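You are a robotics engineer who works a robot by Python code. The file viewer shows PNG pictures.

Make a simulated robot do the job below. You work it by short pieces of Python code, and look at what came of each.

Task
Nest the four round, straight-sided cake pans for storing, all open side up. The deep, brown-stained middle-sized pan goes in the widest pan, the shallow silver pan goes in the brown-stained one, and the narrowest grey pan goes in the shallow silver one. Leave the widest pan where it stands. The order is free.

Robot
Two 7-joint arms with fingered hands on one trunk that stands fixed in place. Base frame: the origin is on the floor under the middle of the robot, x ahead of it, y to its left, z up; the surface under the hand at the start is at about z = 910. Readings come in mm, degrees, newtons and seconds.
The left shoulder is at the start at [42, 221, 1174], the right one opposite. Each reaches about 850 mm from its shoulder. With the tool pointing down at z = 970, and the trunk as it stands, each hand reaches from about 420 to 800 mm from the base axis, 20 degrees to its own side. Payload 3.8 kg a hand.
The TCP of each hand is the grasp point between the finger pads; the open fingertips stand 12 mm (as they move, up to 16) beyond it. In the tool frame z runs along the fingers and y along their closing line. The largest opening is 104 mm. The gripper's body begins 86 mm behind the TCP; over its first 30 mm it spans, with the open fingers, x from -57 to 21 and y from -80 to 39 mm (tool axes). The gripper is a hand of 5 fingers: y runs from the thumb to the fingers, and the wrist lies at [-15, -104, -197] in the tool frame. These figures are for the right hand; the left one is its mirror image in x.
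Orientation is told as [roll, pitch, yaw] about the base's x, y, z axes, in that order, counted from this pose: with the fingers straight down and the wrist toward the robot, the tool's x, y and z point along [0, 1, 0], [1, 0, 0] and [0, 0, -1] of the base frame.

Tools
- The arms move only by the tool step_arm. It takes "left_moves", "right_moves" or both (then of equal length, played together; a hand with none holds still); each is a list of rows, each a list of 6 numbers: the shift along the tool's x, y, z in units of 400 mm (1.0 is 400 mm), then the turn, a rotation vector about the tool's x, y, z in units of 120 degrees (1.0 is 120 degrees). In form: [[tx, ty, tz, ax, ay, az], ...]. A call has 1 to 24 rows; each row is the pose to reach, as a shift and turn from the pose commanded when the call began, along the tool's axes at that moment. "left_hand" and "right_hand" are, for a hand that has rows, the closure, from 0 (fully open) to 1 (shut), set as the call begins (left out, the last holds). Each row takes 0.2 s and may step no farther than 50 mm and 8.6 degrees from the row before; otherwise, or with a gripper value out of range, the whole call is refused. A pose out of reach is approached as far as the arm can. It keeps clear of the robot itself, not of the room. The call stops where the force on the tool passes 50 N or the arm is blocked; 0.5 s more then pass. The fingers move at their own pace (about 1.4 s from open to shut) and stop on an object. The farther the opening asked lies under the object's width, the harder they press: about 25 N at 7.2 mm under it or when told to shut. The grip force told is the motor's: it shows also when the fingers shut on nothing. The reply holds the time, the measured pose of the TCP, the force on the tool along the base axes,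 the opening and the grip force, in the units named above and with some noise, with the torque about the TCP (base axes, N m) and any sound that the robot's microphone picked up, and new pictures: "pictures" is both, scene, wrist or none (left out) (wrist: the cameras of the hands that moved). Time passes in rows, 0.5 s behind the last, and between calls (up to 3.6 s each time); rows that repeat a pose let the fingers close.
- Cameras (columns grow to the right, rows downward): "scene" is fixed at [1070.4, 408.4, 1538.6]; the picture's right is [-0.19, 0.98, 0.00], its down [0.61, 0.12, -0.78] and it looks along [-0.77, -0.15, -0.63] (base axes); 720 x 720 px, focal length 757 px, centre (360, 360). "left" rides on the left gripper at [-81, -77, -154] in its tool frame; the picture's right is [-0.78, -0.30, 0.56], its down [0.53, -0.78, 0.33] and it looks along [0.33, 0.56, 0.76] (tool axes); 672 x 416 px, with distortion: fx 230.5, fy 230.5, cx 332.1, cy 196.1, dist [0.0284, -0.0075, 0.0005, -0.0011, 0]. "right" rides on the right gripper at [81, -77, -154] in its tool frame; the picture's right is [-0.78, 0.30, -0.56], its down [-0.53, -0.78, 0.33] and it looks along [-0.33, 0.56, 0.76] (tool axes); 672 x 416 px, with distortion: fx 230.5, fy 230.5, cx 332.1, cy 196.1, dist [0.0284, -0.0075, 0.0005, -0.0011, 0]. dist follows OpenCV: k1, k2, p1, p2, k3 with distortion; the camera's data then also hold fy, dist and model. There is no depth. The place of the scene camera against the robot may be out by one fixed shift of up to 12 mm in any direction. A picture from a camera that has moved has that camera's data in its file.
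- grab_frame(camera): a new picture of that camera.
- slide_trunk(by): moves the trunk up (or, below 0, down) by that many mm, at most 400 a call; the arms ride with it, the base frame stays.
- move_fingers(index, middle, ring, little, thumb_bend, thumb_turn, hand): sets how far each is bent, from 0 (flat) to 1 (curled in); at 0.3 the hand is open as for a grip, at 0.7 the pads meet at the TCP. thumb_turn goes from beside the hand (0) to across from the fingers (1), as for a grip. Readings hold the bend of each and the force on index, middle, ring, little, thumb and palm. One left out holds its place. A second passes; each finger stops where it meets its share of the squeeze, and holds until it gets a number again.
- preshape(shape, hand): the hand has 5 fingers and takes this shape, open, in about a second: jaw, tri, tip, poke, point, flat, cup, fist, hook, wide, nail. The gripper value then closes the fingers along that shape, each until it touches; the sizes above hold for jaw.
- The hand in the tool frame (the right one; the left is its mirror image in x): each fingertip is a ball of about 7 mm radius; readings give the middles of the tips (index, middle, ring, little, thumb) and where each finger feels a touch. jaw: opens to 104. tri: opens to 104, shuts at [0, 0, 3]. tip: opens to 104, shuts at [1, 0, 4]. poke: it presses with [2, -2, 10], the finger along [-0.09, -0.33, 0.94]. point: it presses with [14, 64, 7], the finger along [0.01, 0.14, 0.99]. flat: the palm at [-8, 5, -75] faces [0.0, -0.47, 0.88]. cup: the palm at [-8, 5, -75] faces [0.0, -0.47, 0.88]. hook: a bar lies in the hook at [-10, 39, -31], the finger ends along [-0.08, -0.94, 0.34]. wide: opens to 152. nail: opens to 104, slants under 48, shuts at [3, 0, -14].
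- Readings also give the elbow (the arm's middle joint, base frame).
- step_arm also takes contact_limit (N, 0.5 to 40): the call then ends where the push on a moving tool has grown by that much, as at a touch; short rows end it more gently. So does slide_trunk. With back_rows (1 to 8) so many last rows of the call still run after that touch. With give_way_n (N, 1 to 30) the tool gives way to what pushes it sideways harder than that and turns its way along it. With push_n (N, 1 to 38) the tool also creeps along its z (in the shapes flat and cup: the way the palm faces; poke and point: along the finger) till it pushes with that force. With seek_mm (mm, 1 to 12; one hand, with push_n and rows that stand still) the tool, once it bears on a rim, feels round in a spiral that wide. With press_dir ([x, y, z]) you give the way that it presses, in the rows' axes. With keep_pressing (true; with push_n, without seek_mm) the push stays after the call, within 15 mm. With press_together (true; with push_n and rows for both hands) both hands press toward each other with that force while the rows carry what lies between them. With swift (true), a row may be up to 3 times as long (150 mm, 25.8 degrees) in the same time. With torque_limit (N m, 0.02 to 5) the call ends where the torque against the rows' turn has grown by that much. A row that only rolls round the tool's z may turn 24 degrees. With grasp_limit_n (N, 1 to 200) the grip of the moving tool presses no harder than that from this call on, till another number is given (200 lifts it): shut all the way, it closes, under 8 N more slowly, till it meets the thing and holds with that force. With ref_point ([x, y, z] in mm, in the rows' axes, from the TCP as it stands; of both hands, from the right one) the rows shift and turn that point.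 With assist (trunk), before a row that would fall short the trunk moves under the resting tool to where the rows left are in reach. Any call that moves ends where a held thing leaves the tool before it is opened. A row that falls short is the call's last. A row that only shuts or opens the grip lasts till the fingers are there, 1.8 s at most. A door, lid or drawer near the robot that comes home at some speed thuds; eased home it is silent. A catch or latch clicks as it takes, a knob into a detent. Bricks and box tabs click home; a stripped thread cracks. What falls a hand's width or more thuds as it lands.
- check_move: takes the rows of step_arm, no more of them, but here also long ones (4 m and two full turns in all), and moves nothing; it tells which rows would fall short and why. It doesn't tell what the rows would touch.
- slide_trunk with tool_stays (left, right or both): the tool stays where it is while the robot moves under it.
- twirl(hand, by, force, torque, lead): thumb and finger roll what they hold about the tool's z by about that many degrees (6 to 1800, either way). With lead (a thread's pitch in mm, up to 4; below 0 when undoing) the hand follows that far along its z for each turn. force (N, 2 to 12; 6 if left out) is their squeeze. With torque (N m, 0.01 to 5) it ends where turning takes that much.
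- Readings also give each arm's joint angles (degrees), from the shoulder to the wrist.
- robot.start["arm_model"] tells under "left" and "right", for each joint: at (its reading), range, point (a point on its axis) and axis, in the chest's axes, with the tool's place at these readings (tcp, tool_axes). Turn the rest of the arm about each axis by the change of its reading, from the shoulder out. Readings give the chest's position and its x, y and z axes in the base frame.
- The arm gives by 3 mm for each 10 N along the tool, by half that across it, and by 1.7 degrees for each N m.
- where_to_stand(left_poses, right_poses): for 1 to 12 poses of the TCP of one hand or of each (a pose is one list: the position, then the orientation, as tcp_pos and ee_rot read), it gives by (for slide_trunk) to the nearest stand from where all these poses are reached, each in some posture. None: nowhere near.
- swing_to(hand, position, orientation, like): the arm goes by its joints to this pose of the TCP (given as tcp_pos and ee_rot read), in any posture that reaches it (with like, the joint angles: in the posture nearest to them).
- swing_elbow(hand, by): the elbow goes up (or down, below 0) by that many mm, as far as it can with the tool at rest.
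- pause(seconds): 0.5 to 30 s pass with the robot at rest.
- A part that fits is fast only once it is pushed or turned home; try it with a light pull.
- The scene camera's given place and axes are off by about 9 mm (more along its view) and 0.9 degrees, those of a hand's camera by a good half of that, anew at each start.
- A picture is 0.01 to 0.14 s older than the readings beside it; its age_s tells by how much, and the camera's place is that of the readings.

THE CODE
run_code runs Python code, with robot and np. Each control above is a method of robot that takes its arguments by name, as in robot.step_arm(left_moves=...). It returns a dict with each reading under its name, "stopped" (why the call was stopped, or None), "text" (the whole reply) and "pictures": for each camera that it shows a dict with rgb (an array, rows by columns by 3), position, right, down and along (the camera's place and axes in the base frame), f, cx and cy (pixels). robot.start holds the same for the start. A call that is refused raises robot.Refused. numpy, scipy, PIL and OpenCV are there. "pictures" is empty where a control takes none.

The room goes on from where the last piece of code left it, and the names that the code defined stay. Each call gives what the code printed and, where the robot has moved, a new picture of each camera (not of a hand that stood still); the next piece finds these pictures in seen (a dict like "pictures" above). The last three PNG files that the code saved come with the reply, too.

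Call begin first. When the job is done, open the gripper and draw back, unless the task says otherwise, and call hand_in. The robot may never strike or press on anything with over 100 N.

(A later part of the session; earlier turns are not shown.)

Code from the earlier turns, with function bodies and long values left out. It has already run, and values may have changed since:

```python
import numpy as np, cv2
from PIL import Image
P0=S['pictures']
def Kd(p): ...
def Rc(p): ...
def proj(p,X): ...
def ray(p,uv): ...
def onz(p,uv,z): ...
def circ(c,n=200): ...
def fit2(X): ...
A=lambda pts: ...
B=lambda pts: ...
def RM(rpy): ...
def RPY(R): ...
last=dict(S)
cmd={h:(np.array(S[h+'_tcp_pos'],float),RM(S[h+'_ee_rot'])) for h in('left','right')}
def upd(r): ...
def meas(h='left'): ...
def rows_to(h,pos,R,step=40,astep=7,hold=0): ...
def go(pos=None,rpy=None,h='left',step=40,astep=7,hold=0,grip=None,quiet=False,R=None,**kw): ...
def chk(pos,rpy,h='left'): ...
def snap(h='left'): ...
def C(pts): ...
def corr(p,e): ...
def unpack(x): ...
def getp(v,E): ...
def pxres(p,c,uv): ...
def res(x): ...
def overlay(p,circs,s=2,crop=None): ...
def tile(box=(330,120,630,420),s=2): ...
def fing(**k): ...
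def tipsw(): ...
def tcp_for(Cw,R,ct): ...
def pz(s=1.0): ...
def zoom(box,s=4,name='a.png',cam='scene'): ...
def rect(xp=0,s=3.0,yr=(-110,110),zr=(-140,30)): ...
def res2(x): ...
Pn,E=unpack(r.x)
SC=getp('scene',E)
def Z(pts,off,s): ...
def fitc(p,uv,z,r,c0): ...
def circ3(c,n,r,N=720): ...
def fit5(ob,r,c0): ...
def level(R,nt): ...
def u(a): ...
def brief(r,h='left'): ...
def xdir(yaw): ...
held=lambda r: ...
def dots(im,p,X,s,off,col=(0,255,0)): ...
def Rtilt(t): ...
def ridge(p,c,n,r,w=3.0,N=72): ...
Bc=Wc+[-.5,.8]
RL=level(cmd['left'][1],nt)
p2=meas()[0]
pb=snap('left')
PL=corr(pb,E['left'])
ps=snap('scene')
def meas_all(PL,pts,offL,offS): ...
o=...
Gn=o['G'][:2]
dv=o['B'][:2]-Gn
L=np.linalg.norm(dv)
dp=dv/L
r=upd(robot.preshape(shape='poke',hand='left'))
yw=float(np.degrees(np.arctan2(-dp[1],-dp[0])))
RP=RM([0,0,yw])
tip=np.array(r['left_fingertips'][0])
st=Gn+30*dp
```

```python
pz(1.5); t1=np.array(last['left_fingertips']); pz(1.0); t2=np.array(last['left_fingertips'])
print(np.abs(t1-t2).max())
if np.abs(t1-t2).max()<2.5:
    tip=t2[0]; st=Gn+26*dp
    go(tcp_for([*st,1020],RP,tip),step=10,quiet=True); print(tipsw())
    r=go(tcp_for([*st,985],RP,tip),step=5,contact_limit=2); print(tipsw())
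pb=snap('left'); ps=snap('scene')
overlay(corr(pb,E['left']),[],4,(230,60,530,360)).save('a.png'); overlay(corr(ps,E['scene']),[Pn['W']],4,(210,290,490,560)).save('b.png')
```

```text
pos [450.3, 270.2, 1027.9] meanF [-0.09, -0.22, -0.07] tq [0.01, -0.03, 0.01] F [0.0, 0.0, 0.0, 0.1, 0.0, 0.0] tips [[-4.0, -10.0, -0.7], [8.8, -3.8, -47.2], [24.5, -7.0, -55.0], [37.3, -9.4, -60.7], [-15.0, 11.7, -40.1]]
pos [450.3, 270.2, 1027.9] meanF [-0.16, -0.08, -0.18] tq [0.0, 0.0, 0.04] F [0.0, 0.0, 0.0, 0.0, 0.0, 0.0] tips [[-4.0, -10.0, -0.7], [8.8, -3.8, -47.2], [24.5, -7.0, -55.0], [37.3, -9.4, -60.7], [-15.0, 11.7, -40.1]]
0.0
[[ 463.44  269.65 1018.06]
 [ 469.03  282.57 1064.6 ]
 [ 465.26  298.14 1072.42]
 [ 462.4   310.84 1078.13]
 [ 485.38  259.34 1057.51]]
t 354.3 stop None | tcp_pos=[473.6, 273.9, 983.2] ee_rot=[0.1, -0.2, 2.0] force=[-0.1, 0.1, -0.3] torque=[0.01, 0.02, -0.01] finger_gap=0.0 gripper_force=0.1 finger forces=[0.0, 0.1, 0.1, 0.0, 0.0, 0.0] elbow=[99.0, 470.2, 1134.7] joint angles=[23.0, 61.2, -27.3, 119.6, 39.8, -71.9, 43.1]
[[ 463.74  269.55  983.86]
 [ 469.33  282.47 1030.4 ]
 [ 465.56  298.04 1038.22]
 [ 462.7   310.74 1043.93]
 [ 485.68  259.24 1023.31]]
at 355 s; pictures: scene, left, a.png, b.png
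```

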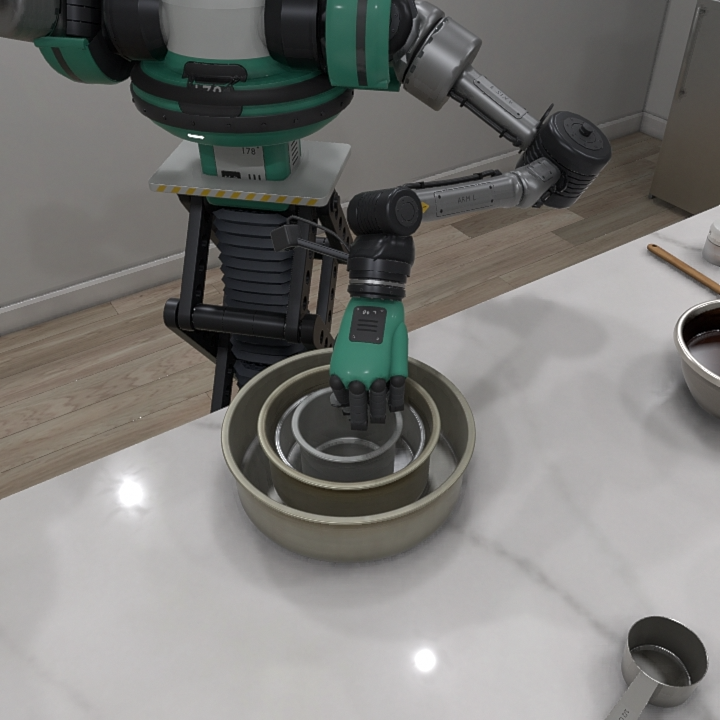

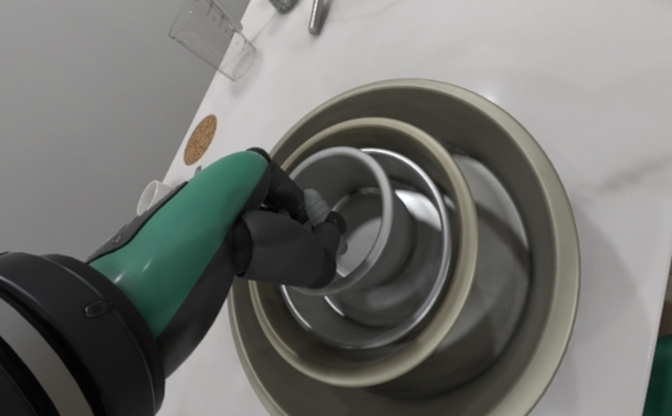

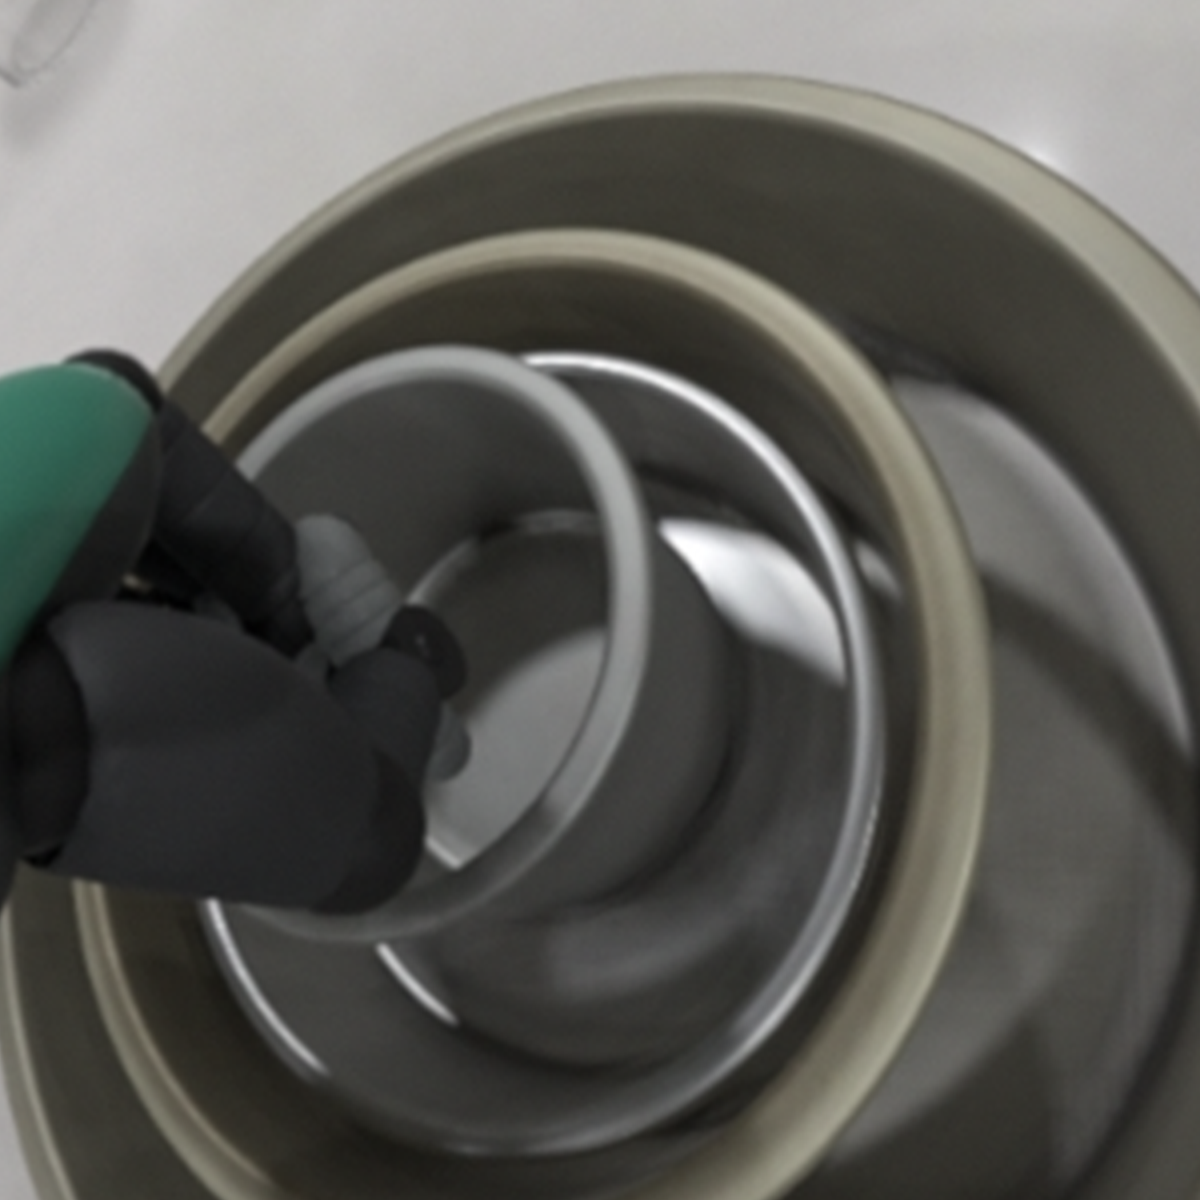

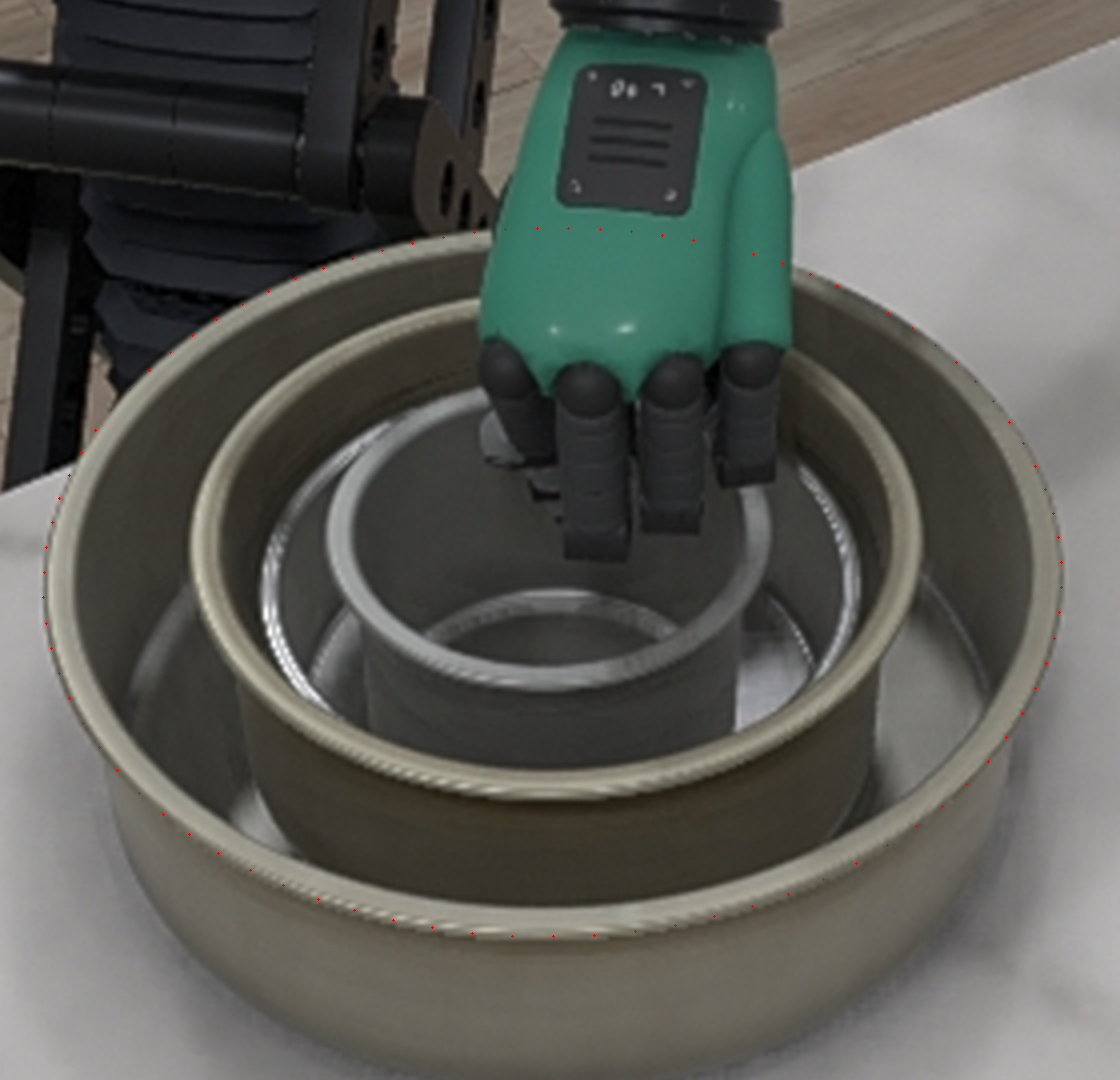

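```python
r=go(tcp_for([*(o['B'][:2]+40*dp),985],RP,tip),step=2,contact_limit=2.5); print(tipsw()[0])
go(cmd['left'][0]-np.r_[15*dp,0],step=5,quiet=True)
go(cmd['left'][0]+[0,0,110],step=20,quiet=True)
upd(robot.preshape(shape='jaw',hand='left'))
go([510,330,1095],[0,0,-25],grip=0.0,hold=3)
pb=snap('left'); PL=corr(pb,E['left'])
go([383,450,1202],[0,0,0]); pz(2)
ps=snap('scene')
overlay(PL,[],3,(260,20,672,416)).save('a.png'); overlay(corr(ps,E['scene']),[Pn['W']],4,(210,320,490,570)).save('b.png')
Image.fromarray(np.hstack([P0['scene']['rgb'],ps['rgb']])).save('c.png')
```

```text
t 358.4 stop None | tcp_pos=[449.5, 273.8, 982.4] ee_rot=[0.1, -0.2, 2.0] force=[0.1, -0.1, 0.0] torque=[0.01, -0.02, 0.0] finger_gap=0.0 gripper_force=0.0 finger forces=[0.1, 0.0, 0.0, 0.0, 0.0, 0.0] elbow=[80.8, 484.6, 1152.6] joint angles=[17.7, 66.1, -24.9, 124.9, 40.3, -70.3, 46.8]
[441.03 269.7  983.46]
t 363.9 stop None | tcp_pos=[510.0, 332.7, 1094.9] ee_rot=[0.3, -0.1, -25.1] force=[0.5, -0.4, 0.2] torque=[0.0, -0.03, -0.02] finger_gap=96.9 gripper_force=0.1 finger forces=[0.0, 0.1, 0.0, 0.0, 0.0, 0.0] elbow=[128.5, 476.4, 1173.1] joint angles=[38.0, 62.7, -19.1, 102.5, 73.3, -76.1, -3.4]
t 366.6 stop None | tcp_pos=[383.6, 451.1, 1201.3] ee_rot=[0.1, -0.5, -0.1] force=[-0.2, -0.1, 0.7] torque=[-0.02, 0.03, 0.01] finger_gap=97.5 gripper_force=0.1 finger forces=[0.0, 0.1, 0.1, 0.0, 0.0, 0.0] elbow=[38.6, 497.0, 1173.1] joint angles=[0.2, 66.8, 41.4, 116.6, 73.9, -97.6, 10.4]
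pos [383.7, 451.0, 1200.9] meanF [0.0, -0.13, 0.01] tq [0.01, -0.02, 0.01] F [0.0, 0.0, 0.0, 0.0, 0.1, 0.0] tips [[-6.2, 55.1, 4.7], [11.0, 58.6, 3.1], [27.9, 59.7, 1.8], [43.1, 55.7, -18.6], [-0.6, -59.8, 1.2]]
at 370 s; pictures: scene, left, a.png, b.png, c.png
```

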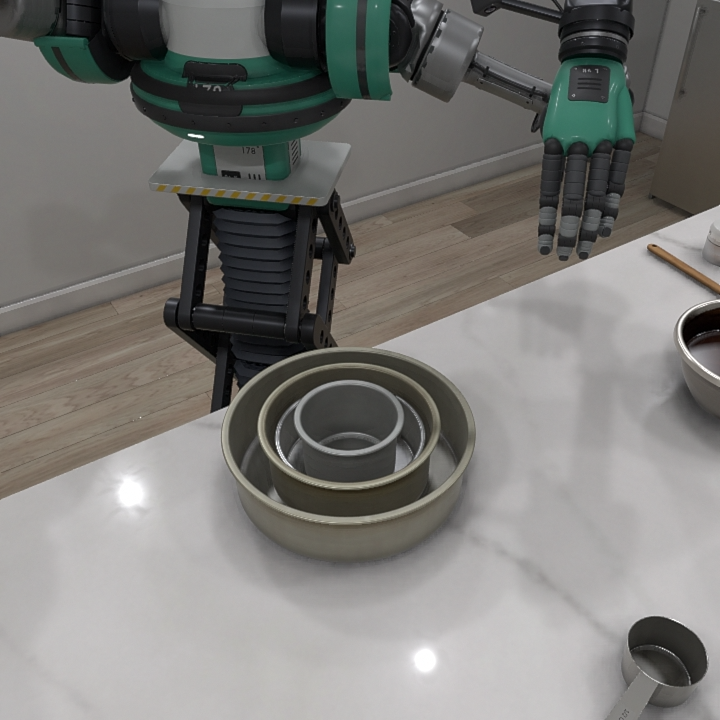

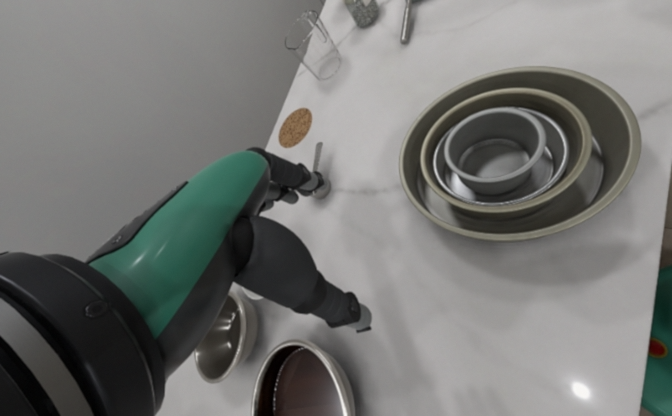

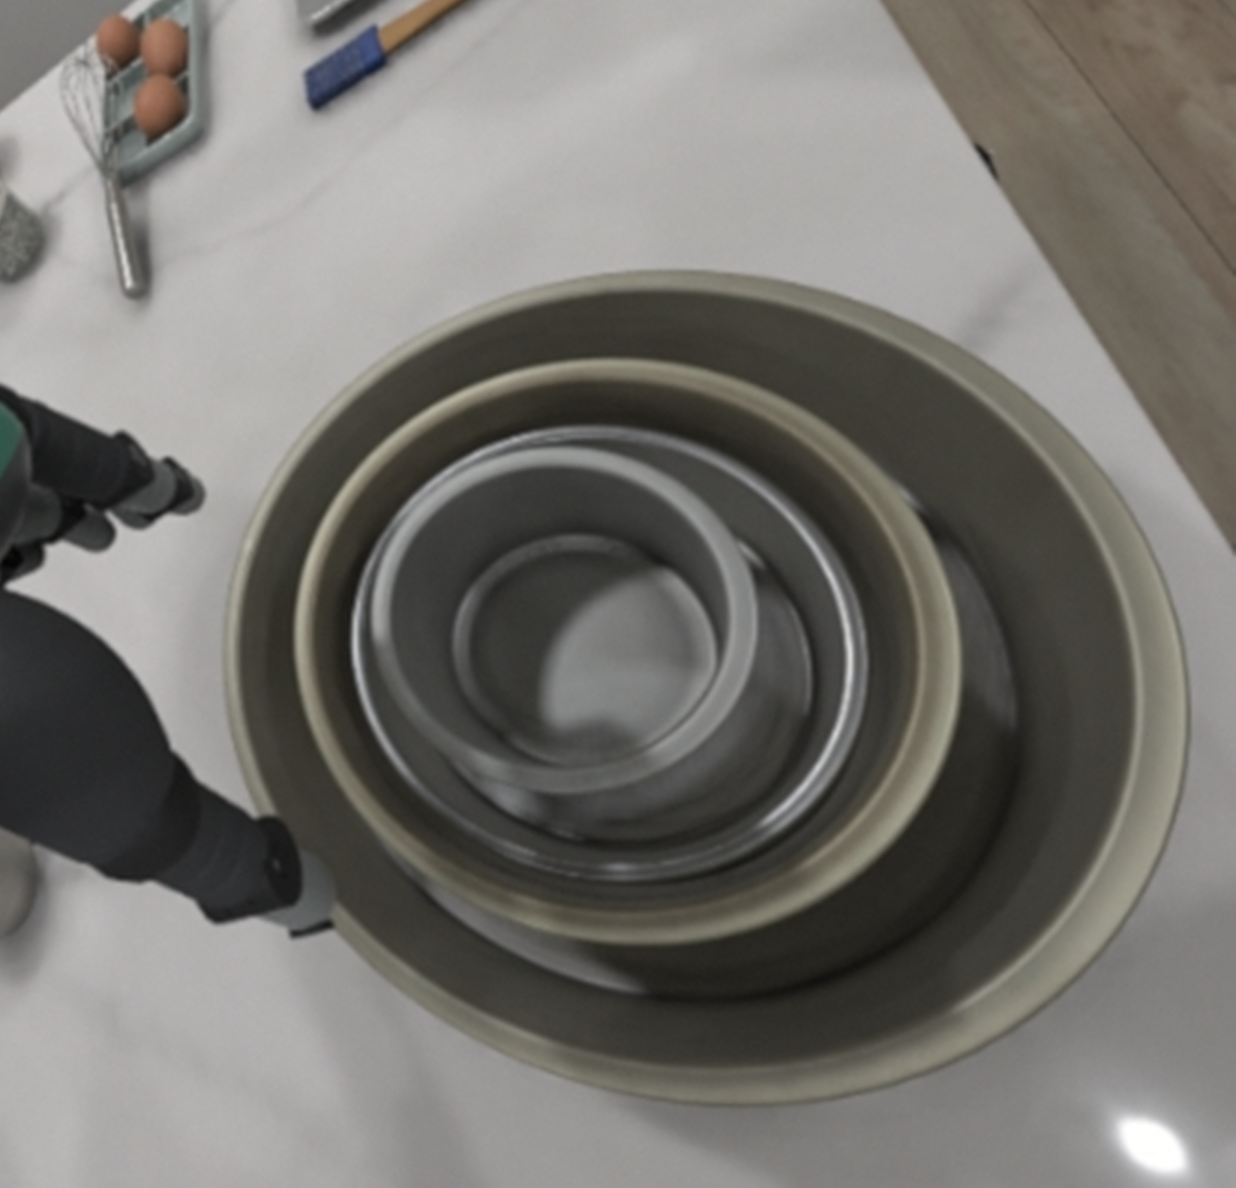

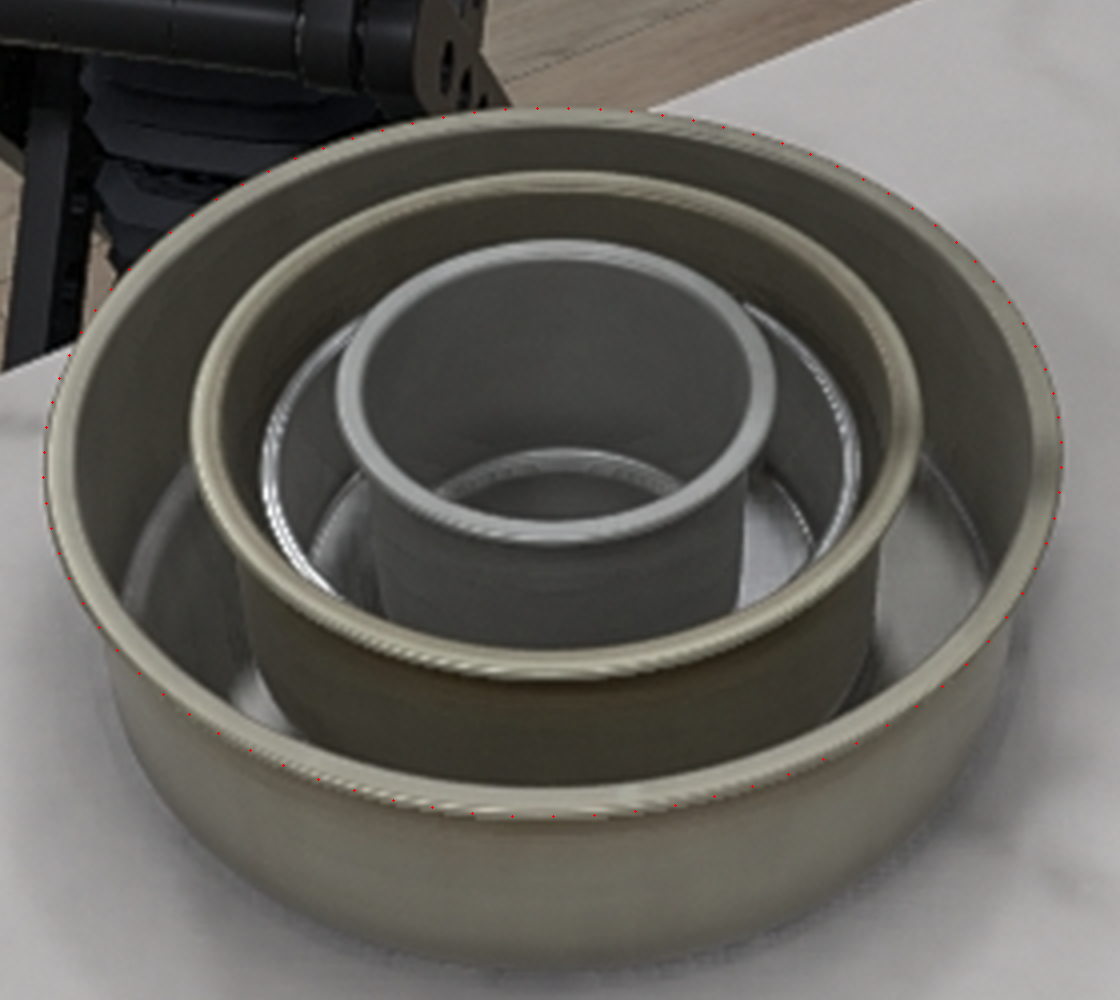

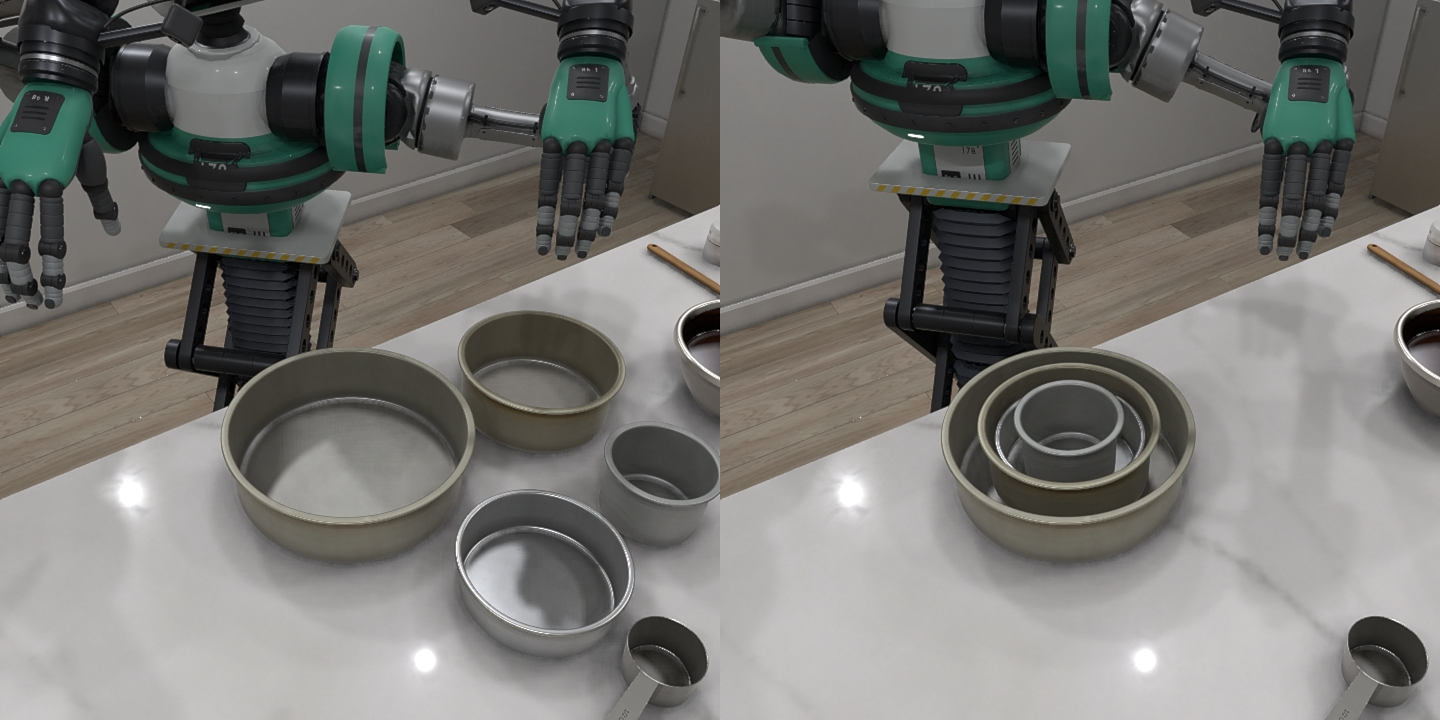

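Request:
hand_in()

```text
Handed in.
```

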